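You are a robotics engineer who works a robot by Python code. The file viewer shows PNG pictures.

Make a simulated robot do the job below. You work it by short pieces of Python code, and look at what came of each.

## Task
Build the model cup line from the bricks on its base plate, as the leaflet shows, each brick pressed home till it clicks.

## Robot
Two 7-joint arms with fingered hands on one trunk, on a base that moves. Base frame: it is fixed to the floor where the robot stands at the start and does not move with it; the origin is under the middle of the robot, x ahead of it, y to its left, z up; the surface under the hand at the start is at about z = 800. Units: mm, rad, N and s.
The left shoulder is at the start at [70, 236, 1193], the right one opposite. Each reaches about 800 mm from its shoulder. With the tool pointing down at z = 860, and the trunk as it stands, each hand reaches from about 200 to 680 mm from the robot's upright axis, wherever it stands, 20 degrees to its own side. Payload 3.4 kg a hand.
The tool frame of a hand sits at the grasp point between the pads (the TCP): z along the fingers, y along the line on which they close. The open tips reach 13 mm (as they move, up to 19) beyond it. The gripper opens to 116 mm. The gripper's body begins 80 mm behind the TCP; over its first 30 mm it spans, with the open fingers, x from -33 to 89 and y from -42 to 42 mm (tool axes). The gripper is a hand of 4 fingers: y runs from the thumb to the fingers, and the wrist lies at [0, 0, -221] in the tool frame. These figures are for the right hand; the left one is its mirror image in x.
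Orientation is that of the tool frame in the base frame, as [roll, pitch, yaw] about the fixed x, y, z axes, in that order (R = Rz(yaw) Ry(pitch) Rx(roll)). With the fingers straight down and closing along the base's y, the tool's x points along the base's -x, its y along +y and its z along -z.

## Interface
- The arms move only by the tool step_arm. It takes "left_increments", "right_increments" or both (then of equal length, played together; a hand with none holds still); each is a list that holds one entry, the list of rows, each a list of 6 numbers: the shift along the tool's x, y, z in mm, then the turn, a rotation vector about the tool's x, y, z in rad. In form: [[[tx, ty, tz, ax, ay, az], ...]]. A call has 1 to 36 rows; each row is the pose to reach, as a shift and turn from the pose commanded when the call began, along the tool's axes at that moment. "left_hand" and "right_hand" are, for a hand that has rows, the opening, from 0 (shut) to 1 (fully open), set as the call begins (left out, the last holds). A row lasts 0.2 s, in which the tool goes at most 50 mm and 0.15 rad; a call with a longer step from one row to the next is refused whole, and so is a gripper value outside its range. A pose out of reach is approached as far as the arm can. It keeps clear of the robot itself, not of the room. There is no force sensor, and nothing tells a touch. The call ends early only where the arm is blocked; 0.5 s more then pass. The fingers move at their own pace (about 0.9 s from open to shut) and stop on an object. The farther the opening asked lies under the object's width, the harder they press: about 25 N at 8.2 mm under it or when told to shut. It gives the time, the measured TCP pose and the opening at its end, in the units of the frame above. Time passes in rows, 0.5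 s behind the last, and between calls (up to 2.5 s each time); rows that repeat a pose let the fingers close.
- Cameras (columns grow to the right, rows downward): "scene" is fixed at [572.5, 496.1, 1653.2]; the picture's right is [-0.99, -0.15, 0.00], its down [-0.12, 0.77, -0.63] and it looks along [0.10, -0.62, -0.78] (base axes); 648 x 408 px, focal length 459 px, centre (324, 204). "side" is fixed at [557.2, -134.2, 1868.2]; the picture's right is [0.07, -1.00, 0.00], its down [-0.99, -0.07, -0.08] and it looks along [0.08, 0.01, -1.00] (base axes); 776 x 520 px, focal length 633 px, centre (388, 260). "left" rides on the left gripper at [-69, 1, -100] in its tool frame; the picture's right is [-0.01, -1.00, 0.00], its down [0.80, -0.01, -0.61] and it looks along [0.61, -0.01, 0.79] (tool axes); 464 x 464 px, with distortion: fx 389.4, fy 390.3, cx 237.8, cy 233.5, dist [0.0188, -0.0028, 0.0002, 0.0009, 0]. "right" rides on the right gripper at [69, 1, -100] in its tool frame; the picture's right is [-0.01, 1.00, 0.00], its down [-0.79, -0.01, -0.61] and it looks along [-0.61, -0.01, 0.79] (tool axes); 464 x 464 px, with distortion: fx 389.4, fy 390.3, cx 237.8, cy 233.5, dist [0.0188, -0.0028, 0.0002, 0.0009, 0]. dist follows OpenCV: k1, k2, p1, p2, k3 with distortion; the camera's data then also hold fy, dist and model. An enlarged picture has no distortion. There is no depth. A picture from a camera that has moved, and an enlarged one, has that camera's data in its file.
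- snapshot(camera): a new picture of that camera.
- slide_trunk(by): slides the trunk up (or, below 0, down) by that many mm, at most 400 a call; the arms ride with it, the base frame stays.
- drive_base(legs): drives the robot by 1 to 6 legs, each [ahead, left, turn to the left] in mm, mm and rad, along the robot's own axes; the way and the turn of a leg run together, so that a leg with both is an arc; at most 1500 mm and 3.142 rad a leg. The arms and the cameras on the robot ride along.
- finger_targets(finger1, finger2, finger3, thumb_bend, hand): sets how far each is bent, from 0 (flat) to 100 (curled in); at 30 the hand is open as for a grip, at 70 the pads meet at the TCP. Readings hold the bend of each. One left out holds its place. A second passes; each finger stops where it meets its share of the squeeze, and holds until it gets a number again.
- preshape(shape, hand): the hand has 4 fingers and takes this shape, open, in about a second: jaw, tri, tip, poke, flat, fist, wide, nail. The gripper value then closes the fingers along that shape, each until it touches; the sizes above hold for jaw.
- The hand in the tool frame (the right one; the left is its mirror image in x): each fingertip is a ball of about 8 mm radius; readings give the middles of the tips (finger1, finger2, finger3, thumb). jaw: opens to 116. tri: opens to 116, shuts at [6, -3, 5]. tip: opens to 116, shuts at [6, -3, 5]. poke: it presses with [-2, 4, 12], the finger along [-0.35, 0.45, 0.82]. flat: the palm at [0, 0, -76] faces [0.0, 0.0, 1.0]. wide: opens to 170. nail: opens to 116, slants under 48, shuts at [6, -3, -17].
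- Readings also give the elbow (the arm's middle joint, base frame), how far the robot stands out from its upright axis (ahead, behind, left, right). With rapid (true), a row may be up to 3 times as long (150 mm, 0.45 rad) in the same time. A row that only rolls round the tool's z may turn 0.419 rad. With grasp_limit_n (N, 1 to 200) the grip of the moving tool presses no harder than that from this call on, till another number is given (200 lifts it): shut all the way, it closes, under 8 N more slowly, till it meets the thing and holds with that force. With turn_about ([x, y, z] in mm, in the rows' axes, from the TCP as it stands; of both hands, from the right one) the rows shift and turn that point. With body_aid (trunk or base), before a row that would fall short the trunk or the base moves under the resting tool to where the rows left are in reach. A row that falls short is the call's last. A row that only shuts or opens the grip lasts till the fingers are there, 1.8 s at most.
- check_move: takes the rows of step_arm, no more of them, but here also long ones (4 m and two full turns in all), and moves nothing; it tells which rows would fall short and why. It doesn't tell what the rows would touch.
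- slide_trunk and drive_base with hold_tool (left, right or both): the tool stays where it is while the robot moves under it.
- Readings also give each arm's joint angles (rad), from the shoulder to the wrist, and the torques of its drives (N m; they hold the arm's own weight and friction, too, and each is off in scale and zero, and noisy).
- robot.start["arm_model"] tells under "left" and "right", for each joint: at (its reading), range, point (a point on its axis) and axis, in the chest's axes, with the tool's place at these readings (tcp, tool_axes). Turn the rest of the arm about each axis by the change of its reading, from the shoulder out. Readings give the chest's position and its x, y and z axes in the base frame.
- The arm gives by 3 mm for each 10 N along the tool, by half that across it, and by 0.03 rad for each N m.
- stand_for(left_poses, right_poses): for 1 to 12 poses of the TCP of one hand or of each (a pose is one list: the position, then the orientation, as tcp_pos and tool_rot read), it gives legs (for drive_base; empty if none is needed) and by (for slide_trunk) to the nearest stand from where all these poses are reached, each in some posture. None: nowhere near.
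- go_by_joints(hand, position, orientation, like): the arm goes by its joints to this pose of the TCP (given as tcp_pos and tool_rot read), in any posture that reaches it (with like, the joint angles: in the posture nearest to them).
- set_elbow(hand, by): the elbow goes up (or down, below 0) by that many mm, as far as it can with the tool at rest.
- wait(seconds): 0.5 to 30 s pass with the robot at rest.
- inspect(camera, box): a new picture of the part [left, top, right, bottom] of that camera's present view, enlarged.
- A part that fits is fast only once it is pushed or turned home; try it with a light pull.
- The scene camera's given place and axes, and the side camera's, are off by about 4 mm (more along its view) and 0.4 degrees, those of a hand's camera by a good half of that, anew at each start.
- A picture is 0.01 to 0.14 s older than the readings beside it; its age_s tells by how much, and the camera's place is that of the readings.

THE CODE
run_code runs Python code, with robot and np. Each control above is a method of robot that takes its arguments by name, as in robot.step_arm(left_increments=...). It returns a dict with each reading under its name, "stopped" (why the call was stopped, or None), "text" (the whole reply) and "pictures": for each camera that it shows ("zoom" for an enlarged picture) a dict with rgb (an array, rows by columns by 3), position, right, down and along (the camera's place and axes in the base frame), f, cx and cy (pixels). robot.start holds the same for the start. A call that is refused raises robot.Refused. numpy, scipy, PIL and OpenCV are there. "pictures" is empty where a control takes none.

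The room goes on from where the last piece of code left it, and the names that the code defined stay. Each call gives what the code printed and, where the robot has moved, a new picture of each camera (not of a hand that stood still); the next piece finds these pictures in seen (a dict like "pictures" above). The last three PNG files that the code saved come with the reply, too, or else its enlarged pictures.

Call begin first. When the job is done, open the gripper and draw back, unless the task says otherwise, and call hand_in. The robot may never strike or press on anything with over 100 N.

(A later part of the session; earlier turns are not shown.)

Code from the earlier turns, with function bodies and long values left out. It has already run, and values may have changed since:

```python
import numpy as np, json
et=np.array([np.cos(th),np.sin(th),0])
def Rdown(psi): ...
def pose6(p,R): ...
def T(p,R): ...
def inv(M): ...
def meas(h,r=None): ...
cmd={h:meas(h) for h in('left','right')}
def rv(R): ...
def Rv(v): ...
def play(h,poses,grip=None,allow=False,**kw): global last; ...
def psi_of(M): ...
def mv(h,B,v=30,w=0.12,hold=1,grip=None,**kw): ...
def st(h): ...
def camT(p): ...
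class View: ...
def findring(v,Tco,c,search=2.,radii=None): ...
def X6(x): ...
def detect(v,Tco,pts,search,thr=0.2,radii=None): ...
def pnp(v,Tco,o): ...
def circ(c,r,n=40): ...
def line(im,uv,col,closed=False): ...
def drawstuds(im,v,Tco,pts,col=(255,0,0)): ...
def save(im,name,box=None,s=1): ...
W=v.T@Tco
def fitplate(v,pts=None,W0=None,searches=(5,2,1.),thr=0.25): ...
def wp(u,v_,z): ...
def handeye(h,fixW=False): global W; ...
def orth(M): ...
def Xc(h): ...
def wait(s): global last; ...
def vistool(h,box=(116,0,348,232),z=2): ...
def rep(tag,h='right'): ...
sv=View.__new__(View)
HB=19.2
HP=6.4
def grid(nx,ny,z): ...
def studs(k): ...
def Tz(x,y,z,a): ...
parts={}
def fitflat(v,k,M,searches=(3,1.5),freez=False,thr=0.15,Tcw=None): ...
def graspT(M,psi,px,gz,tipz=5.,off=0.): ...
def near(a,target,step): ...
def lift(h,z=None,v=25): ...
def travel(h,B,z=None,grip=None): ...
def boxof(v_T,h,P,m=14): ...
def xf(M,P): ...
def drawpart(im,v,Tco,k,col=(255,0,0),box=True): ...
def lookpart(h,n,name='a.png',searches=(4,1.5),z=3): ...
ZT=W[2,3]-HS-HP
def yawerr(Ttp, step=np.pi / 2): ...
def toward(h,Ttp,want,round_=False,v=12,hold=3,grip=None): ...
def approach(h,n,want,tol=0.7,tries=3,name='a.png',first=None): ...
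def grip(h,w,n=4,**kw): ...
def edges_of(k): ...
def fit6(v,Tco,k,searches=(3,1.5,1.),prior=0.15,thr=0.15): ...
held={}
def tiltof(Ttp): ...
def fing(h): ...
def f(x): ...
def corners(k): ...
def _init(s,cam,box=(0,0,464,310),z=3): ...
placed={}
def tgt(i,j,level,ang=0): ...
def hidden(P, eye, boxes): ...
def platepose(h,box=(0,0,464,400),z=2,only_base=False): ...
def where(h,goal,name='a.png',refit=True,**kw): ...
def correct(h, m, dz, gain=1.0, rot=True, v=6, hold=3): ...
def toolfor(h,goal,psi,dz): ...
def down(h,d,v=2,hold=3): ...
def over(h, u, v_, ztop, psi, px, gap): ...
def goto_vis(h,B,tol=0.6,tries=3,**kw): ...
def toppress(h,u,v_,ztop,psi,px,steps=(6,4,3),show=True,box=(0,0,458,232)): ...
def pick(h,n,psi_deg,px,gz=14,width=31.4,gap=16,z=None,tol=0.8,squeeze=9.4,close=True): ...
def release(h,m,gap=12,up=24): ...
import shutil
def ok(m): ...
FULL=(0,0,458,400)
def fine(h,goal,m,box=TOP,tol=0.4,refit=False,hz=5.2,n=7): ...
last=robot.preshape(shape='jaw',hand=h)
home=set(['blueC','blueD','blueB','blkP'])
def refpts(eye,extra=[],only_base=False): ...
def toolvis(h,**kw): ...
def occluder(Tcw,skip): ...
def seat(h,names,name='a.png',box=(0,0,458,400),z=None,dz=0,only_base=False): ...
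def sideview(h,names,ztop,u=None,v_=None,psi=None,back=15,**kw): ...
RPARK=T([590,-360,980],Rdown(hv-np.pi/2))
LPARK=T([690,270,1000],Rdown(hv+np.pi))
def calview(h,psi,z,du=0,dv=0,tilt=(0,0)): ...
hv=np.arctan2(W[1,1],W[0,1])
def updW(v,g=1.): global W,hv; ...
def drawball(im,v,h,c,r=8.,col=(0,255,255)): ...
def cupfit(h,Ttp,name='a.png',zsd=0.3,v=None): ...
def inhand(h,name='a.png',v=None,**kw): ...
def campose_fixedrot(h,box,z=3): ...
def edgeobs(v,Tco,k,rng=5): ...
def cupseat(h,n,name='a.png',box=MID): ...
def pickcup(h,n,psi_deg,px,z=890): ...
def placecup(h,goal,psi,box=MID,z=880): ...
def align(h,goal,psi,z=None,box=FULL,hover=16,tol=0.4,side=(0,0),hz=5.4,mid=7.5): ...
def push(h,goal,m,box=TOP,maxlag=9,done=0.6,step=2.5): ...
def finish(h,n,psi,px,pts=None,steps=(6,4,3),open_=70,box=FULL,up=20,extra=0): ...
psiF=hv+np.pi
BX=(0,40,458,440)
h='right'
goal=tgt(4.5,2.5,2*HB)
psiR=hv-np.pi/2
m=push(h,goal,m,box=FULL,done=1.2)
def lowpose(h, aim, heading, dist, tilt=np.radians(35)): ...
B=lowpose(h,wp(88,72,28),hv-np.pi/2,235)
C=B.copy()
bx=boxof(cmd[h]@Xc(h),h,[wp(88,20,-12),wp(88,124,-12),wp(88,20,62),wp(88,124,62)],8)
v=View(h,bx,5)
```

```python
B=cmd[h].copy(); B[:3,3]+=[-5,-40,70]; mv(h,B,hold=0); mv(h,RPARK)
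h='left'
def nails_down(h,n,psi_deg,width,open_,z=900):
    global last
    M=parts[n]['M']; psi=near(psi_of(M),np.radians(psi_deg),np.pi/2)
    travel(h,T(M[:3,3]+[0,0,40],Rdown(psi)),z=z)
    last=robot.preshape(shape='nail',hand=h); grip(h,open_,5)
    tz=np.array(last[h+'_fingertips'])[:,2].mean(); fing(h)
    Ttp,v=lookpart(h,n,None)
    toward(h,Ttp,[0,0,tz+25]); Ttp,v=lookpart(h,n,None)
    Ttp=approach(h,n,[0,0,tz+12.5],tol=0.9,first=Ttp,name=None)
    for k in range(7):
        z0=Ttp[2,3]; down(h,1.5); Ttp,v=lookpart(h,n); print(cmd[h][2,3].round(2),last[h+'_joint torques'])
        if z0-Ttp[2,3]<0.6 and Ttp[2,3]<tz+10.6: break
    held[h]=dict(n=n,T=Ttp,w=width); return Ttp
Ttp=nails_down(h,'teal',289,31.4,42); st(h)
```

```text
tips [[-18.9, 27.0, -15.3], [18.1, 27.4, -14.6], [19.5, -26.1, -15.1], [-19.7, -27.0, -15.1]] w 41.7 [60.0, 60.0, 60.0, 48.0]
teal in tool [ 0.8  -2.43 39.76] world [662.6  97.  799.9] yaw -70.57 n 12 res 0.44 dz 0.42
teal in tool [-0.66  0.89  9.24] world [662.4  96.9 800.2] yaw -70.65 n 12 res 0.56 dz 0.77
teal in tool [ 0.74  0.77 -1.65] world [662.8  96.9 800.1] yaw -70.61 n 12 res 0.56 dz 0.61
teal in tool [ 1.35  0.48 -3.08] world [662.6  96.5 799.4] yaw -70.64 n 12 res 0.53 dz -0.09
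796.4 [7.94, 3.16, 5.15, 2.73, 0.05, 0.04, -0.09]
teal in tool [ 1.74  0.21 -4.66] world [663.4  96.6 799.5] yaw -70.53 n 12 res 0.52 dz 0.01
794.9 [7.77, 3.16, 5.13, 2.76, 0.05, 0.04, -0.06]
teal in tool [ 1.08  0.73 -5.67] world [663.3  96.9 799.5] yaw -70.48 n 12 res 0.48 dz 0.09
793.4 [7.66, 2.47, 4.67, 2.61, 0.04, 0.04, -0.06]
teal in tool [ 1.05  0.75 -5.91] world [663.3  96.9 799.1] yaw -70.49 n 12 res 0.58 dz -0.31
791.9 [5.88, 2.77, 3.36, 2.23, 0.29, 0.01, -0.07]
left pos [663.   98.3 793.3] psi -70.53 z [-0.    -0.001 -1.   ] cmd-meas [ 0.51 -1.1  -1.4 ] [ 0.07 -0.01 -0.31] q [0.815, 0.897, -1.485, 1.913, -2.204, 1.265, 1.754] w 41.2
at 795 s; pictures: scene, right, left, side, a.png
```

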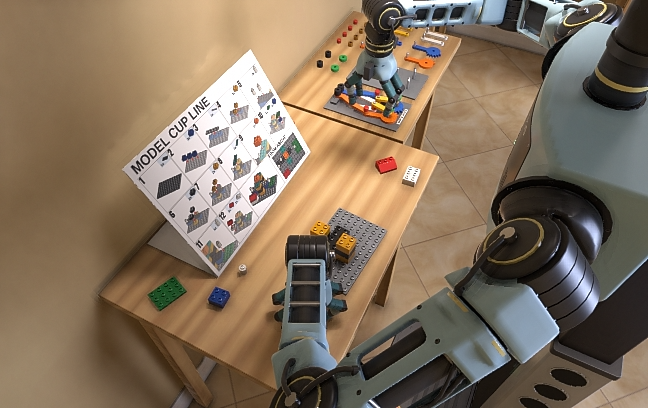

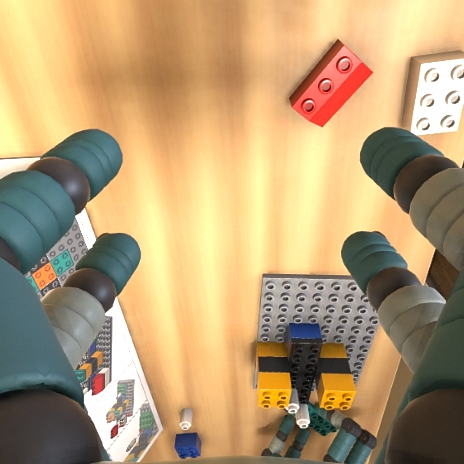

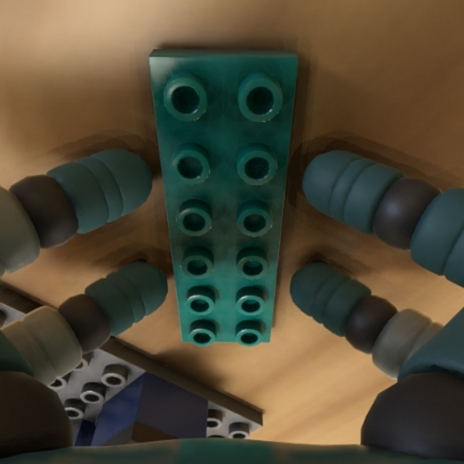

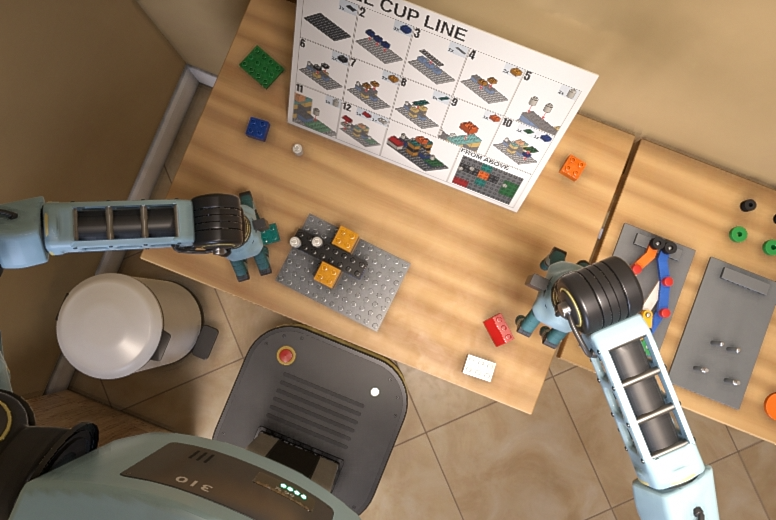

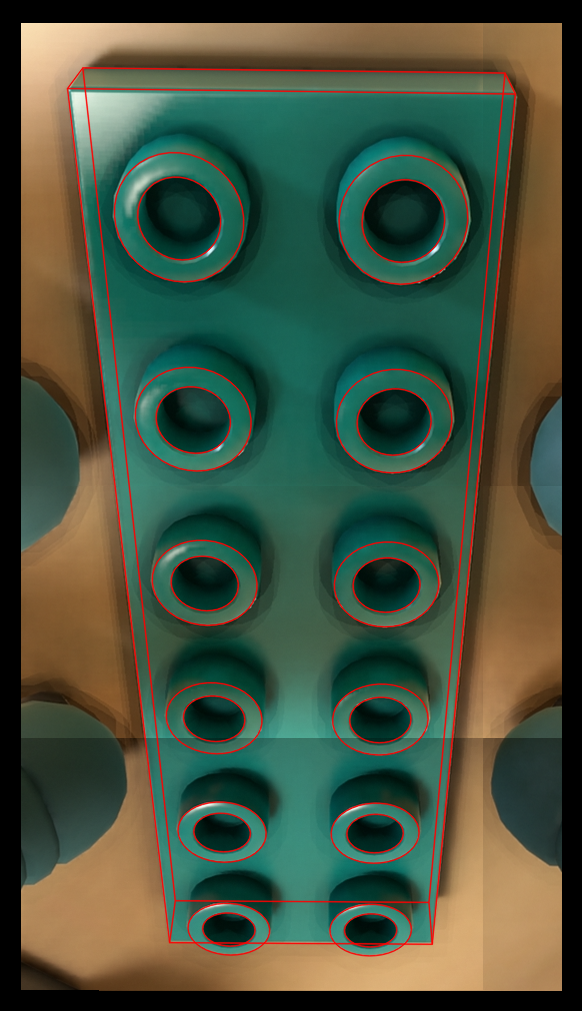

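```python
B=cmd[h].copy(); B[2,3]-=1.2
play(h,[B]*8,grip=0,grasp_limit_n=5); fing(h); inhand(h,None)
down(h,-9,v=4); inhand(h,None)
down(h,-6,v=6); wait(4); fing(h); inhand(h); st(h)
```

```text
tips [[-18.7, 19.8, -17.3], [19.1, 20.2, -18.2], [19.7, -20.2, -19.2], [-19.0, -19.6, -17.8]] w 26.4 [67.0, 67.0, 67.0, 48.0]
in hand [ 0.98 -0.18 -7.38] tilt [-0.01  0.11] yaw -0.39 {'n': 12, 'res': 0.48, 'ne': 57, 'eres': 0.68}
in hand [ 1.35 -2.2  -5.46] tilt [-7.59 -0.64] yaw -3.73 {'n': 3, 'res': 8.68, 'ne': 23, 'eres': 1.73}
tips [[-18.6, 14.9, -17.0], [18.7, 14.2, -17.3], [19.5, -13.5, -16.5], [-19.5, -15.3, -18.4]] w 14.2 [71.0, 71.0, 71.0, 48.0]
in hand [ 0.95  0.01 -0.15] tilt [-0.   -0.27] yaw -0.49 {'n': 12, 'res': 0.7, 'ne': 49, 'eres': 0.59}
left pos [663.3  98.1 803.2] psi -70.53 z [-0.001  0.001 -1.   ] cmd-meas [ 0.21 -0.9   2.5 ] [-0.04 -0.05 -0.31] q [0.826, 0.909, -1.475, 1.946, -2.19, 1.29, 1.761] w 14.2
at 804 s; pictures: scene, left, side, a.png
```

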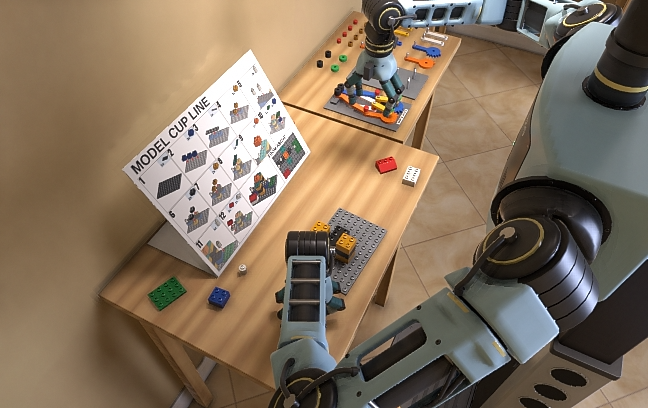

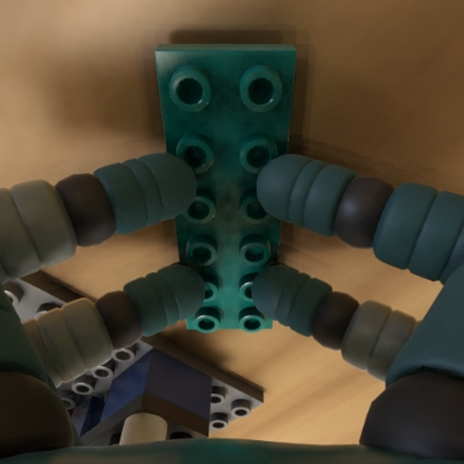

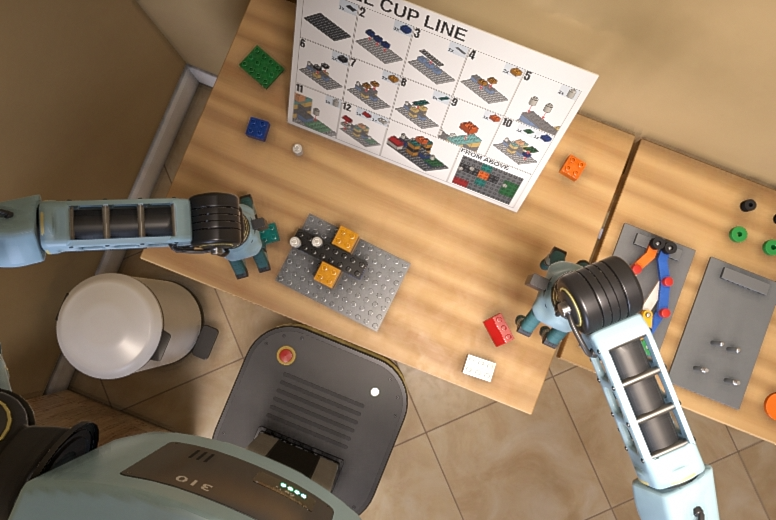

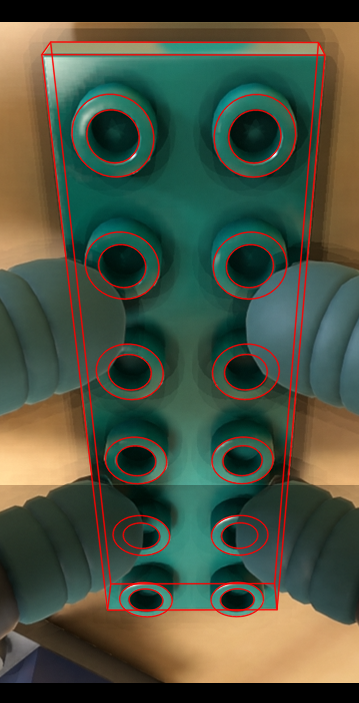

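```python
down(h,-5,v=5); inhand(h,None); wait(5); inhand(h,None)
B0=cmd[h].copy()
B=B0.copy(); B[:3,3]+=[10,25,0]; B[:3,:3]=Rv([0,0,-0.3])@B[:3,:3]; mv(h,B,v=15,w=0.1,hold=1); mv(h,B0,v=15,w=0.1,hold=3); inhand(h); fing(h); st(h)
```

```text
in hand [ 0.98  0.02 -0.12] tilt [-0.03 -0.32] yaw -0.5 {'n': 12, 'res': 0.78, 'ne': 49, 'eres': 0.55}
in hand [ 0.98  0.02 -0.13] tilt [-0.03 -0.34] yaw -0.49 {'n': 12, 'res': 0.68, 'ne': 49, 'eres': 0.57}
in hand [ 1.09  0.1  -0.18] tilt [-0.06  1.23] yaw -0.88 {'n': 12, 'res': 0.56, 'ne': 49, 'eres': 0.61}
tips [[-19.1, 16.6, -16.7], [18.7, 14.2, -17.3], [19.5, -13.5, -16.5], [-19.5, -15.3, -18.4]] w 14.5 [70.0, 71.0, 71.0, 48.0]
left pos [662.5  98.8 809.5] psi -70.87 z [-0.     0.003 -1.   ] cmd-meas [ 1.01 -1.6   1.2 ] [-0.17 -0.02  0.04] q [0.846, 0.92, -1.482, 1.963, -2.176, 1.3, 1.763] w 14.5
at 813 s; pictures: scene, left, side, a.png
```

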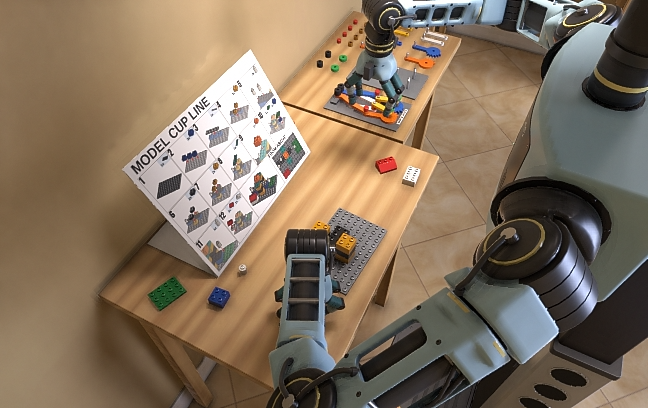

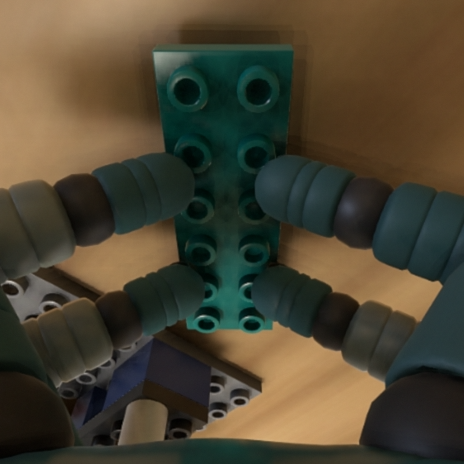

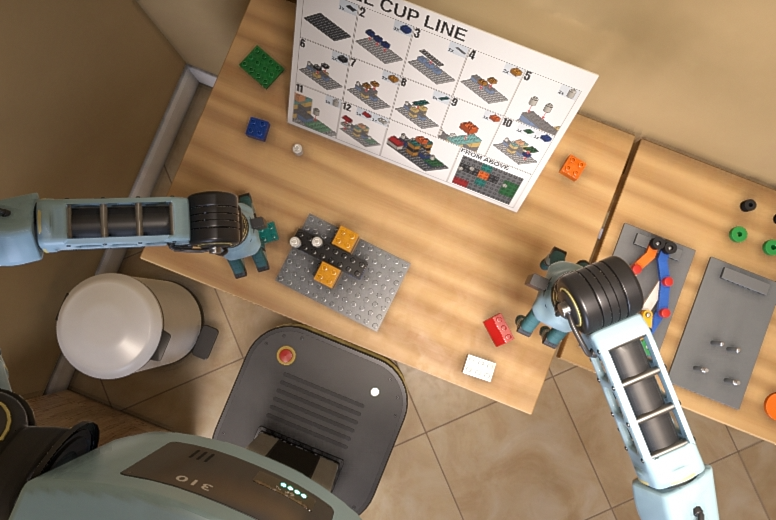

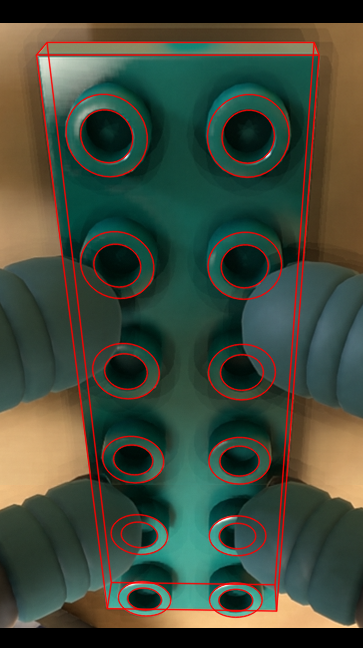

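```python
goal=tgt(4.5,4.5,3*HB,np.pi/2); psiF=hv+np.pi
B=cmd[h].copy(); B[:3,3]=[700,150,814]; mv(h,B,v=12,hold=0)
mv(h,T([700,150,816],Rdown(psiF)),w=0.08,hold=2); inhand(h,None)
assert abs(held[h]['T'][2,3]+0.2)<0.6
B=toolfor(h,goal,psiF,15); print(B[:3,3])
lift(h,B[2,3],v=10); inhand(h,None); mv(h,B,v=14,hold=3)
m=where(h,goal,box=FULL); updW(m['v'])
```

```text
in hand [ 1.32 -0.13 -0.02] tilt [0.02 1.18] yaw -1.22 {'n': 12, 'res': 0.56, 'ne': 50, 'eres': 0.64}
[638.434 -55.258 878.427]
in hand [ 1.42 -0.14  0.08] tilt [-0.1   1.27] yaw -1.24 {'n': 12, 'res': 0.7, 'ne': 50, 'eres': 0.47}
in hand [ 1.45 -0.15  0.08] tilt [-0.08  1.47] yaw -1.27 {'n': 12, 'res': 0.74, 'ne': 51, 'eres': 0.73}
  off uvz [ 0.17  0.29 14.28] rot [ 0.04 -0.17 -0.14] refs 30 0.19 vis-cmd [ 0.34 -0.3  -0.61]
at 827 s; pictures: scene, left, side, a.png
```

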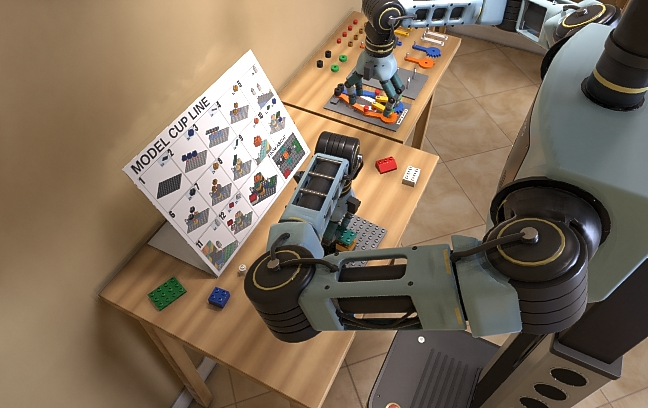

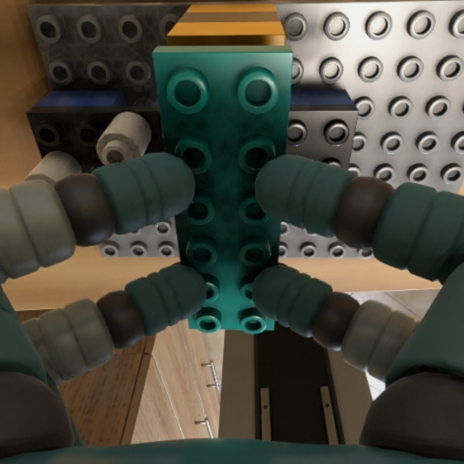

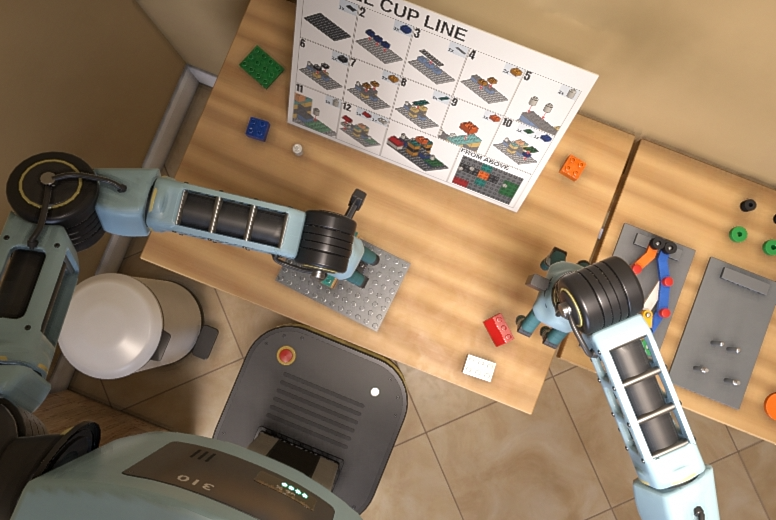

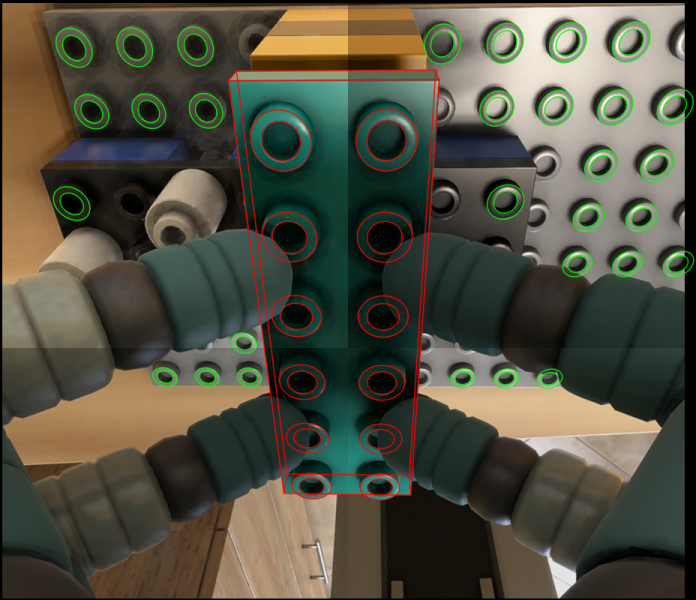

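```python
correct(h,m,8); m=where(h,goal,box=FULL,name=None)
m=fine(h,goal,m,box=FULL,hz=5.8,refit=True)
m=push(h,goal,m,box=FULL,maxlag=3,step=1.5); inhand(h)
```

```text
in hand [ 1.45 -0.17  0.06] tilt [-0.06  1.56] yaw -1.28 {'n': 12, 'res': 0.72, 'ne': 51, 'eres': 0.8}
  off uvz [ 0.86 -1.72  7.72] rot [ 0.01 -0.23  0.36] refs 28 0.22 vis-cmd [-1.57 -0.4  -0.91]
in hand [ 1.43 -0.18  0.04] tilt [-0.04  1.58] yaw -1.28 {'n': 12, 'res': 0.73, 'ne': 50, 'eres': 0.78}
  off uvz [ 0.17 -0.07  6.01] rot [-0.04 -0.23 -0.13] refs 30 0.24 vis-cmd [-1.43 -0.49 -0.73]
in hand [ 1.46 -0.23 -0.02] tilt [-0.1   1.81] yaw -1.35 {'n': 12, 'res': 0.68, 'ne': 52, 'eres': 0.67}
  off uvz [-0.04 -0.08  3.83] rot [-0.11 -0.45 -0.09] refs 29 0.24 vis-cmd [-1.3  -0.25  0.44]
in hand [ 1.51 -0.17 -0.69] tilt [-0.24  1.53] yaw -1.33 {'n': 12, 'res': 0.64, 'ne': 52, 'eres': 0.53}
  off uvz [-0.05 -0.1   3.41] rot [-0.13 -0.18 -0.05] refs 28 0.22 vis-cmd [-1.3  -0.29  0.86]
in hand [ 1.53 -0.28 -0.85] tilt [-0.32  1.51] yaw -1.31 {'n': 12, 'res': 0.71, 'ne': 53, 'eres': 0.62}
  off uvz [-0.03 -0.12  3.37] rot [-0.17 -0.16 -0.06] refs 28 0.22 vis-cmd [-1.26 -0.21  2.16]
in hand [ 1.64 -0.13 -1.5 ] tilt [-0.41  1.43] yaw -1.27 {'n': 12, 'res': 0.8, 'ne': 52, 'eres': 0.6}
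  off uvz [-0.02 -0.1   3.22] rot [-0.19 -0.09 -0.06] refs 28 0.21 vis-cmd [-1.2  -0.39  2.87]
in hand [ 1.65 -0.13 -1.47] tilt [-0.44  1.4 ] yaw -1.25 {'n': 12, 'res': 0.73, 'ne': 52, 'eres': 0.57}
at 832 s; pictures: scene, left, side, a.png
```

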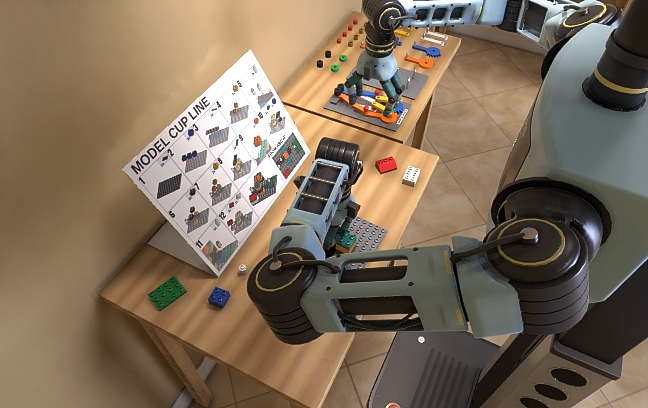

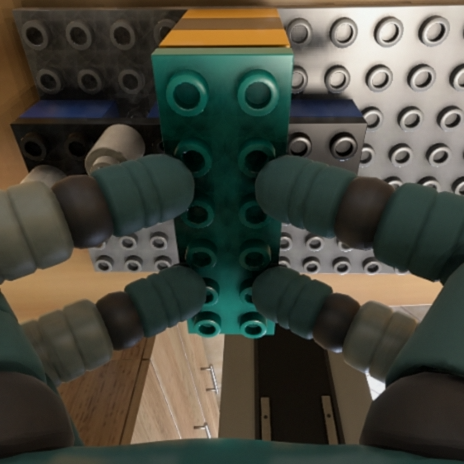

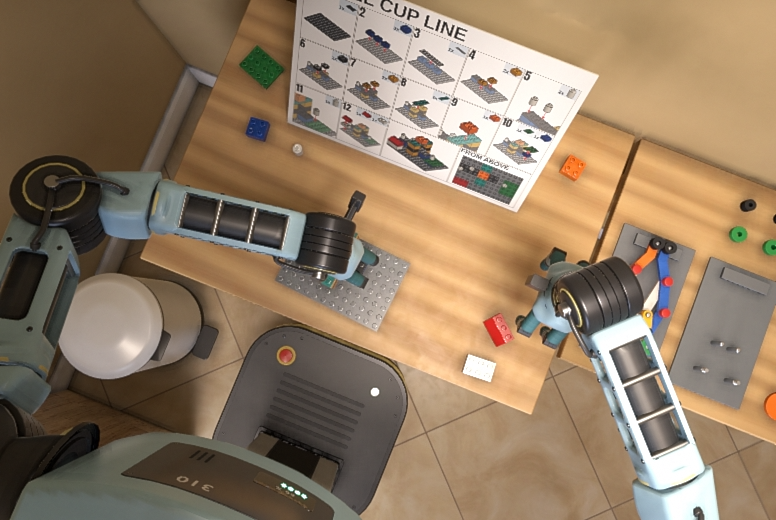

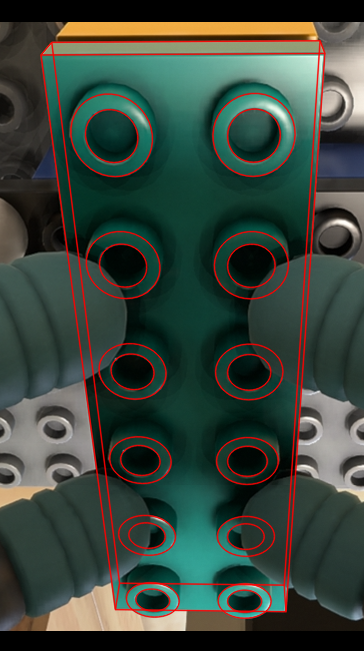

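```python
down(h,-3.5,v=2,hold=1); grip(h,30,4); placed['teal']=m['G']; held[h]=None
down(h,-8,v=4,hold=0); down(h,-34,v=10,hold=1)
last=robot.preshape(shape='jaw',hand=h); grip(h,70,2,grasp_limit_n=200)
out=seat(h,['teal'],dz=3.2)
if np.abs(out['teal'][0][:2]).max()<0.5:
    grip(h,0,5)
    B=toppress(h,72,72,3*HB+HP+3.2,psiF,0,steps=(7,4,3,3),box=FULL); down(h,-25,v=5,hold=1); grip(h,70,4)
    out=seat(h,['teal'],dz=1.2)
```

```text
seat teal off [-0.05 -0.05  3.27] rot [-0.1   0.28 -0.11] corners [3.26 3.43 3.28 3.11] studs [3.22 3.32 3.27 3.21 3.31 3.33 3.35 3.35 3.35 3.38 3.39 3.38] {'n': 12, 'res': 0.28, 'ne': 57, 'eres': 0.41} refs 45
  press: tcp [-0.51 -0.06  0.55] lag 7.28 tips [[19.6, 4.9, 3.6], [19.4, -5.2, 4.8]]
  press: tcp [-0.58 -0.07 -2.07] lag 8.65 tips [[19.6, 4.9, 3.6], [19.4, -5.2, 4.8]]
  press: tcp [-0.6  -0.14 -2.48] lag 11.25 tips [[19.6, 4.9, 3.6], [19.4, -5.2, 4.8]]
  press: tcp [-0.71 -0.22 -2.64] lag 14.09 tips [[19.6, 4.9, 3.6], [19.4, -5.2, 4.8]]
  seat teal off [-0.02 -0.02  0.08] rot [ 0.03  0.05 -0.05] corners [0.11 0.07 0.04 0.08] studs [0.21 0.18 0.12 0.06 0.11 0.14 0.1  0.14 0.06 0.13 0.08 0.12] {'n': 12, 'res': 0.22, 'ne': 56, 'eres': 0.45} refs 46
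at 854 s; pictures: scene, left, side, a.png
```

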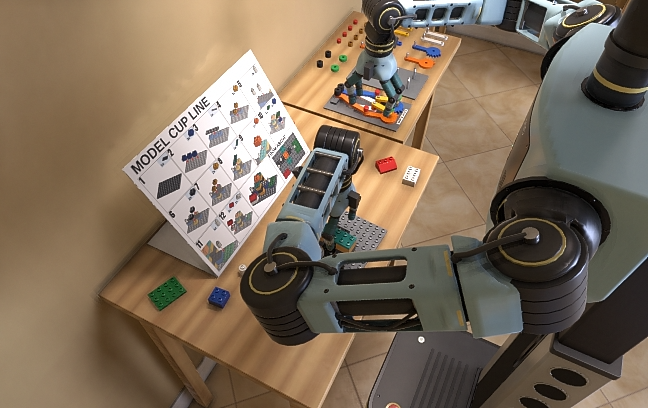

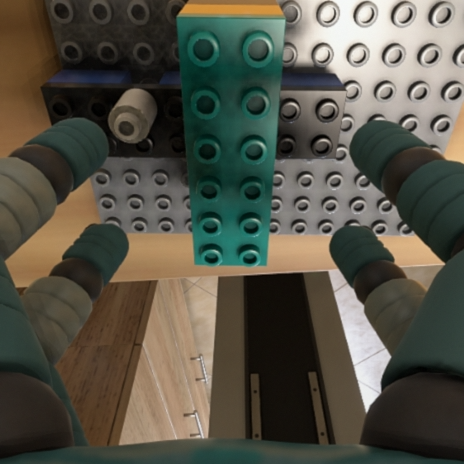

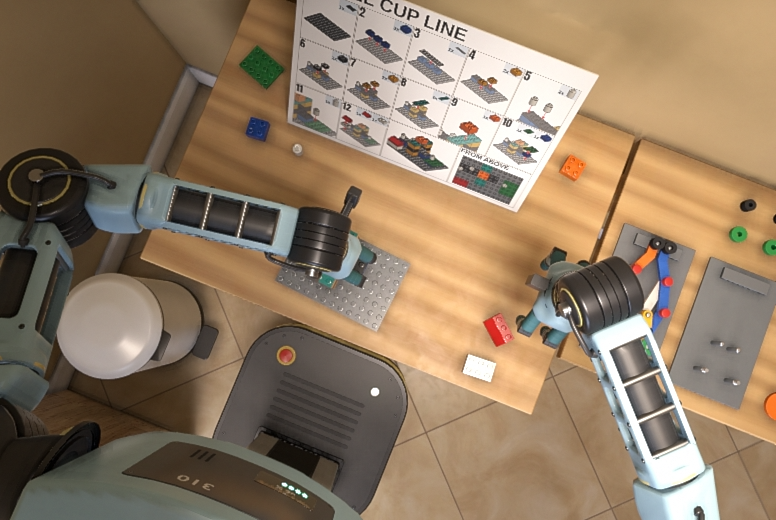

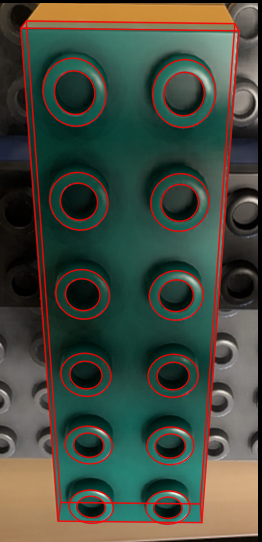

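```python
grip(h,0,5)
B=toppress(h,72,104,3*HB+HP,psiF,19,steps=(7,4),box=FULL); down(h,-17,v=5,hold=1)
B=toppress(h,72,40,3*HB+HP,psiF,-19,steps=(7,4),box=FULL); down(h,-17,v=5,hold=1)
mv(h,over(h,72,80,3*HB+HP,psiF,0,12),grip=0.7,hold=4); out=seat(h,['teal']); home.add('teal')
travel('left',LPARK,z=950)
G=graspT(parts['orange']['M'],np.radians(-117.5),-19,15); G2=G.copy(); G2[2,3]=900
print(robot.stand_for(right_poses=[pose6(G[:3,3],G[:3,:3]),pose6(G2[:3,3],G2[:3,:3])])['text'])
print(last['robot x, y, heading'],last['chest position'])
```

```text
press: tcp [-0.23 -1.41 -0.2 ] lag 6.24 tips [[18.9, 4.1, 3.6], [18.6, -4.1, 3.7]]
  press: tcp [-0.46 -2.2  -0.97] lag 9.46 tips [[18.9, 4.1, 3.6], [18.6, -4.1, 3.7]]
  press: tcp [ 0.35  1.01 -0.47] lag 6.27 tips [[-19.3, 6.1, 2.7], [-19.5, -3.5, 4.5]]
  press: tcp [ 0.5   1.12 -1.39] lag 9.34 tips [[-18.9, 5.6, 2.5], [-19.5, -3.5, 4.5]]
  seat teal off [-0.01  0.08  0.13] rot [ 0.19 -0.15 -0.02] corners [ 0.25 -0.07  0.02  0.33] studs [ 0.19 -0.08  0.07  0.11  0.04  0.16 -0.01  0.12 -0.04  0.1  -0.08 -0.01] {'n': 12, 'res': 0.43, 'ne': 69, 'eres': 0.35} refs 46
legs: [[225.0, 0.0, 0.0]]
by: 0.0
[259.5, 32.5, -0.32] [259.9, 33.1, 1252.8]
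at 879 s; pictures: scene, left, side, a.png
```

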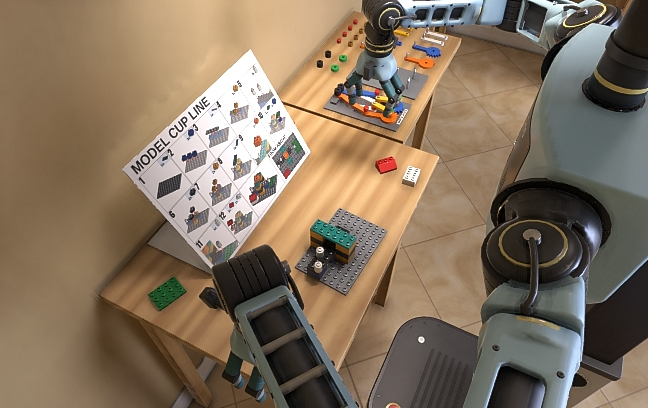

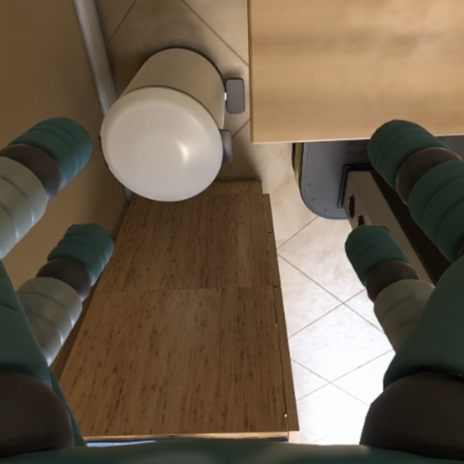

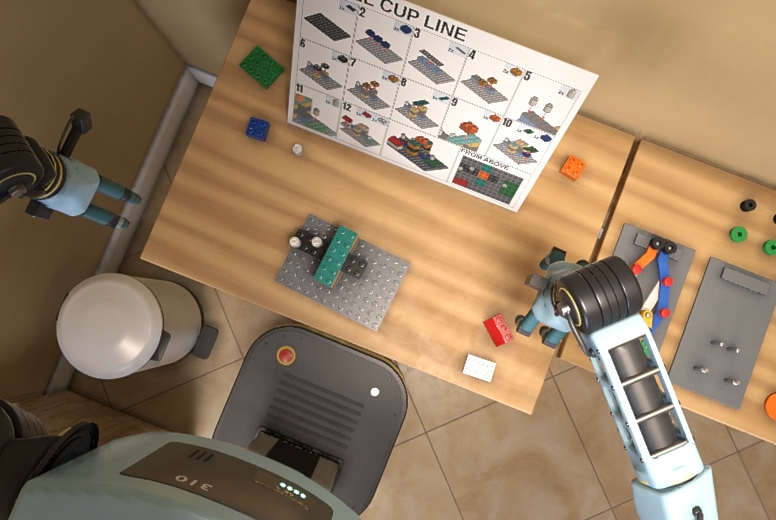

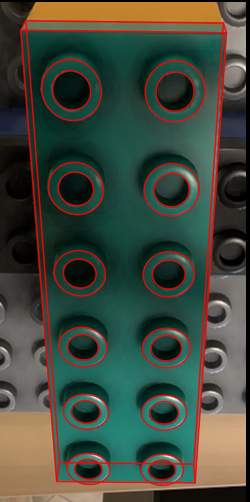

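```python
def drive(legs):
    global last
    last=robot.drive_base(legs=legs); print(last['stopped'],last['robot x, y, heading']); wait(1)
    for k in cmd:
        M=meas(k); cmd[k]=M
drive([[130,-20,0]])
def check(h,poses):
    I=inv(cmd[h]); rows=[[float(x) for x in list((I@P)[:3,3])+list(rv((I@P)[:3,:3]))] for P in poses]
    print(robot.check_move(**{h+'_increments':[rows]})['text'])
check('right',[G2,G]); st('right'); st('left')
```

```text
None [376.3, -25.8, -0.318]
every row is in reach
right fingertips at the last pose, as now bent (base frame): [[765.0, -452.0, 815.0], [782.0, -418.0, 815.0], [859.0, -458.0, 816.0], [841.0, -491.0, 815.0]]
right pos [ 709.7 -421.6  978.7] psi -110.7 z [ 0.    -0.001 -1.   ] cmd-meas [0. 0. 0.] [0. 0. 0.] q [0.944, 1.063, -0.997, 1.944, -1.838, 1.681, 0.826] w 69.8
left pos [ 807.6  211.8 1002.1] psi 159.34 z [ 0.003 -0.003 -1.   ] cmd-meas [0. 0. 0.] [0. 0. 0.] q [1.208, 1.682, -1.328, 2.285, -1.62, 1.45, -1.005] w 81.2
at 883 s; pictures: scene, right, left, side
```

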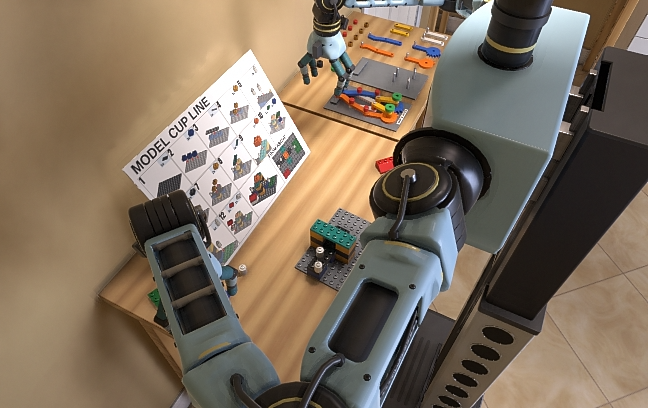

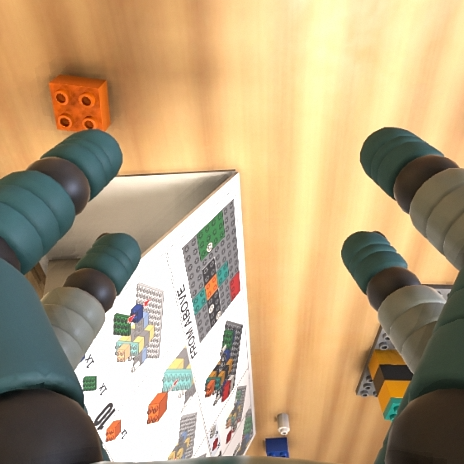

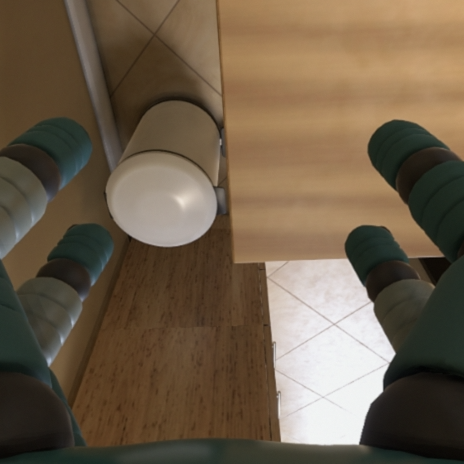

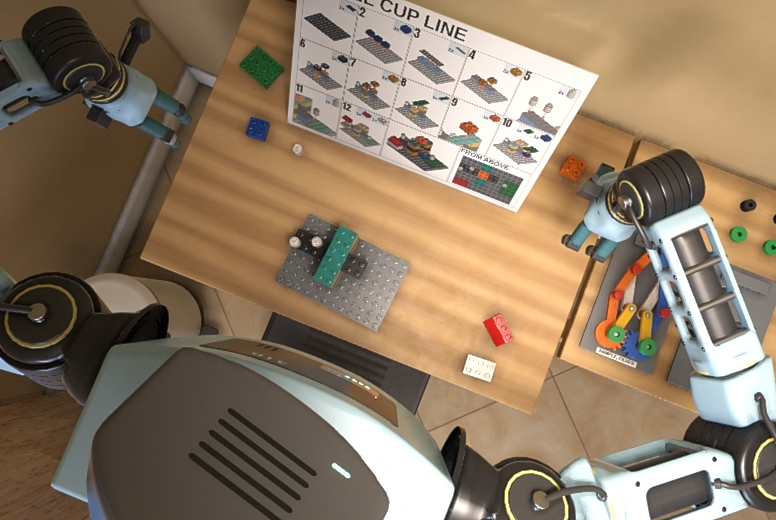

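```python
print(sv.onz(635*6,135*6,ZT)@et, sv.onz(600*6,122*6,0)@et)
h='right'
B=cmd[h].copy(); B[:3,3]=[730,-440,900]; mv(h,B,hold=0)
pick(h,'orange',-117.5,-19,gz=15,gap=14,z=880); st(h)
```

```text
1012.4339358921131 1337.9806466870975
orange in tool [-17.23   0.81  48.68] world [ 818.8 -438.9  799.3] yaw -117.45 n 4 res 0.07 dz -0.16
orange in tool [-20.11  -0.6   25.45] world [ 819.9 -439.1  800. ] yaw -117.6 n 4 res 0.32 dz 0.52
orange in tool [-18.66  -0.36  20.09] world [ 819.6 -438.9  799.6] yaw -117.53 n 4 res 0.29 dz 0.13
tips [[18.3, 18.5, 5.2], [-19.7, 20.4, 5.5], [-19.1, -21.1, 5.2], [18.8, -19.3, 5.6]] w 22.0 [63.0, 61.0, 61.0, 63.0]
in hand [-18.72   0.54  20.27] tilt [0.06 0.63] yaw 0.17 {'n': 4, 'res': 0.23, 'ne': 42, 'eres': 0.42}
right pos [ 810.5 -456.   843.2] psi -117.34 z [-0.002  0.001 -1.   ] cmd-meas [ 0.78 -0.31  1.12] [-0.07 -0.13 -0.09] q [0.942, 0.644, -1.119, 1.176, -2.039, 1.422, 0.614] w 22.0
at 893 s; pictures: scene, right, side, a.png
```

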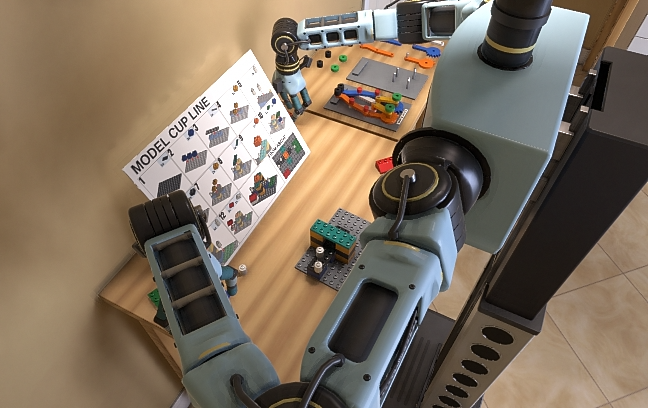

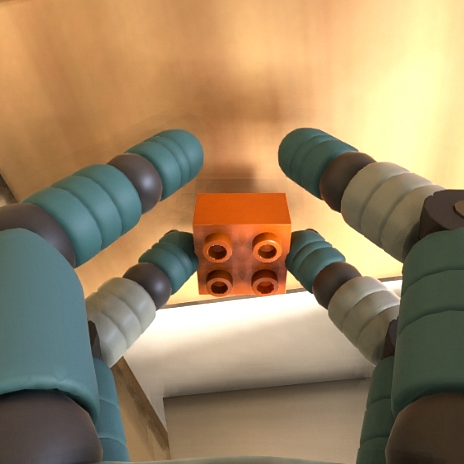

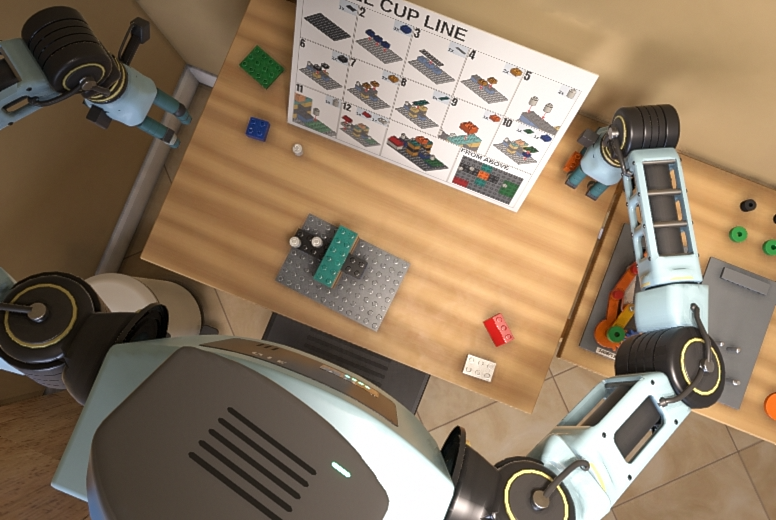

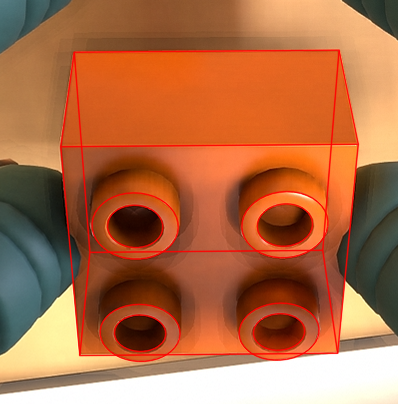

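```python
lift(h,875,v=15); B=cmd[h].copy(); B[:3,3]=[700,-422,915]; mv(h,B,v=25,hold=1)
drive([[-125,20,0]])
goal=tgt(4.5,4.5,3*HB+HP); psiR=hv-np.pi/2
m=align(h,goal,psiR,z=920,hover=20,box=FULL)
m=push(h,goal,m,box=FULL,done=1.2)
```

```text
None [262.9, 26.3, -0.32]
in hand [-18.45   0.39  20.  ] tilt [-0.38 -0.2 ] yaw 0.03 {'n': 4, 'res': 0.32, 'ne': 41, 'eres': 0.47}
  off uvz [ 1.82  0.82 22.09] rot [-1.04 -0.43  0.12] refs 33 0.13 vis-cmd [ 0.08 -1.71  1.82]
  plate moved by [0.9 1.2] -0.15
  off uvz [-0.7  -0.36  6.7 ] rot [0.07 0.1  0.11] refs 33 0.16 vis-cmd [0.84 0.22 1.01]
  off uvz [-0.97  0.95  5.18] rot [0.07 0.12 0.12] refs 33 0.14 vis-cmd [2.1  0.47 0.74]
  off uvz [ 0.64 -0.17  4.55] rot [0.08 0.11 0.1 ] refs 33 0.15 vis-cmd [ 1.32 -0.25 -0.15]
  off uvz [-0.54  0.11  5.76] rot [ 0.18 -0.25 -0.19] refs 33 0.14 vis-cmd [1.67 0.49 0.3 ]
  off uvz [ 0.13 -0.31  5.34] rot [-0.14  0.1  -0.19] refs 33 0.15 vis-cmd [1.21 0.33 0.21]
in hand [-18.19   0.35  19.77] tilt [-1.05 -0.14] yaw 0.01 {'n': 4, 'res': 0.23, 'ne': 42, 'eres': 0.56}
  off uvz [ 0.02 -0.    3.42] rot [-0.09 -0.5  -0.13] refs 32 0.17 vis-cmd [1.61 0.55 0.78]
in hand [-18.17   0.44  19.52] tilt [-1.22 -0.21] yaw 0.03 {'n': 4, 'res': 0.2, 'ne': 42, 'eres': 0.58}
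  off uvz [0.04 0.01 3.2 ] rot [-0.15 -0.49 -0.11] refs 32 0.15 vis-cmd [1.69 0.44 2.75]
in hand [-17.97   0.52  19.08] tilt [-1.94 -0.13] yaw 0.02 {'n': 4, 'res': 0.28, 'ne': 42, 'eres': 0.49}
  off uvz [0.03 0.01 2.72] rot [-0.02 -0.97 -0.09] refs 32 0.15 vis-cmd [1.81 0.55 4.25]
in hand [-17.98   0.54  19.11] tilt [-1.77 -0.15] yaw 0.05 {'n': 4, 'res': 0.2, 'ne': 41, 'eres': 0.52}
  off uvz [0.05 0.01 0.15] rot [-0.09 -0.91 -0.13] refs 31 0.14 vis-cmd [1.84 0.54 4.25]
at 916 s; pictures: scene, right, left, side, b.png
```

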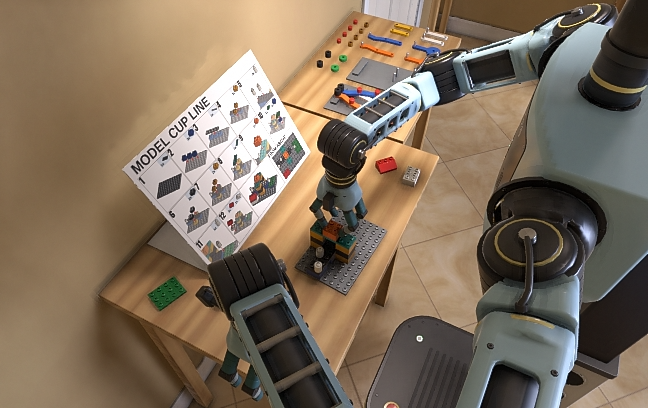

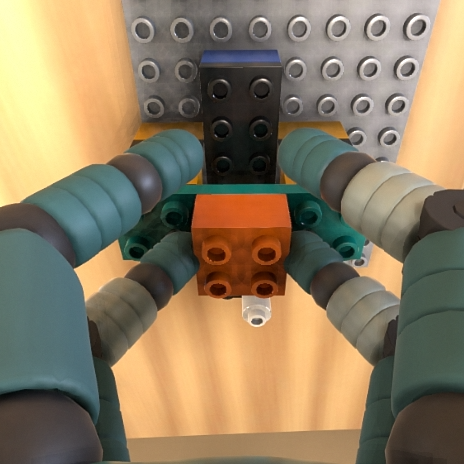

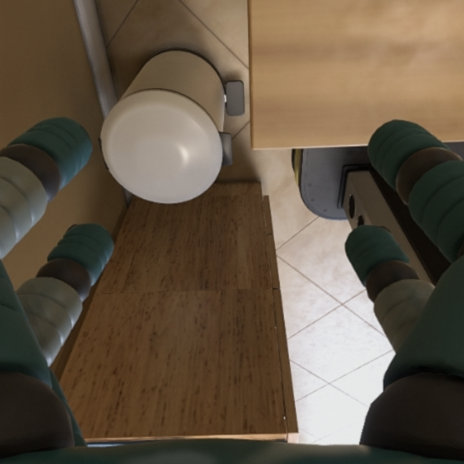

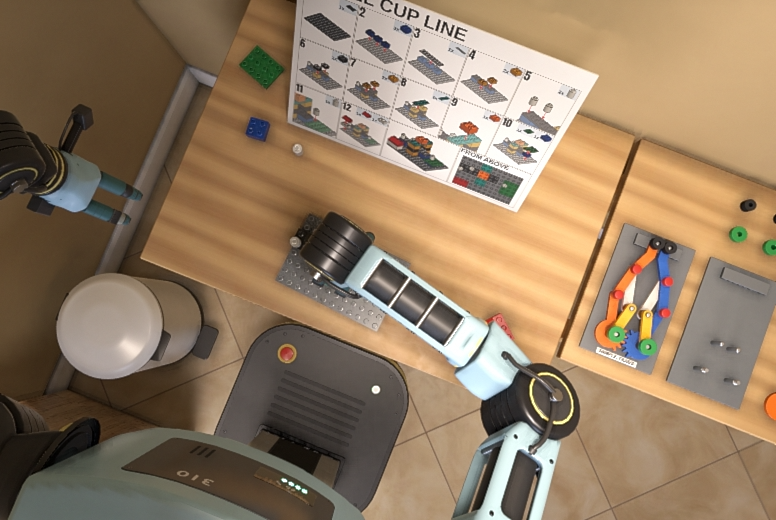

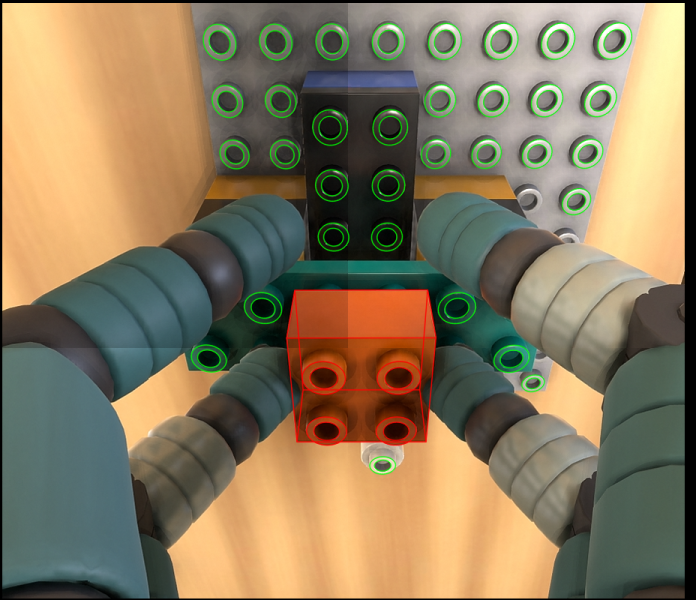

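```python
release(h,m,gap=11); out=finish(h,'orange',psiR,-19,steps=(8,4,2)); home.add('orange')
shutil.copy('a.png','b.png')
travel('right',RPARK,z=950)
h='left'
pick(h,'blueA',257,19,gz=15,gap=14,z=910); st(h)
```

```text
press: tcp [-0.91  0.83 -0.3 ] lag 6.75 tips [[-18.5, 4.0, 3.2], [-18.9, -5.7, 3.1]]
  press: tcp [-1.43  1.   -0.73] lag 10.33 tips [[-18.6, 2.7, 2.8], [-18.9, -5.7, 3.1]]
  press: tcp [-1.4   0.99 -0.88] lag 12.18 tips [[-18.6, 2.7, 2.8], [-18.9, -5.7, 3.1]]
  seat orange off [-0.05  0.01  0.05] rot [-0.04 -0.24 -0.09] corners [-0.01  0.12  0.1  -0.03] studs [0.21 0.17 0.26 0.25] {'n': 4, 'res': 0.25, 'ne': 43, 'eres': 0.77} refs 40
blueA in tool [17.93 -3.2  48.81] world [851.   99.3 799.2] yaw -102.33 n 4 res 0.16 dz -0.23
blueA in tool [19.97  1.31 25.69] world [849.8  99.  799.4] yaw -102.53 n 4 res 0.08 dz -0.03
blueA in tool [18.75  0.41 19.56] world [850.4  98.7 799.6] yaw -102.5 n 4 res 0.1 dz 0.12
tips [[-19.4, 18.9, 6.5], [20.2, 21.3, 5.3], [19.2, -20.7, 4.7], [-19.3, -18.9, 3.9]] w 23.2 [63.0, 61.0, 61.0, 62.0]
in hand [18.78 -0.32 19.5 ] tilt [ 0.06 -0.55] yaw -0.15 {'n': 4, 'res': 0.1, 'ne': 39, 'eres': 0.28}
left pos [854.5 117.7 844.1] psi -102.62 z [-0.001  0.    -1.   ] cmd-meas [ 1.2  -0.6  -0.15] [-0.01 -0.03 -0.01] q [1.086, 0.726, -1.396, 1.269, -1.873, 1.319, 0.644] w 23.2
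at 948 s; pictures: scene, right, left, side, b.png, a.png
```

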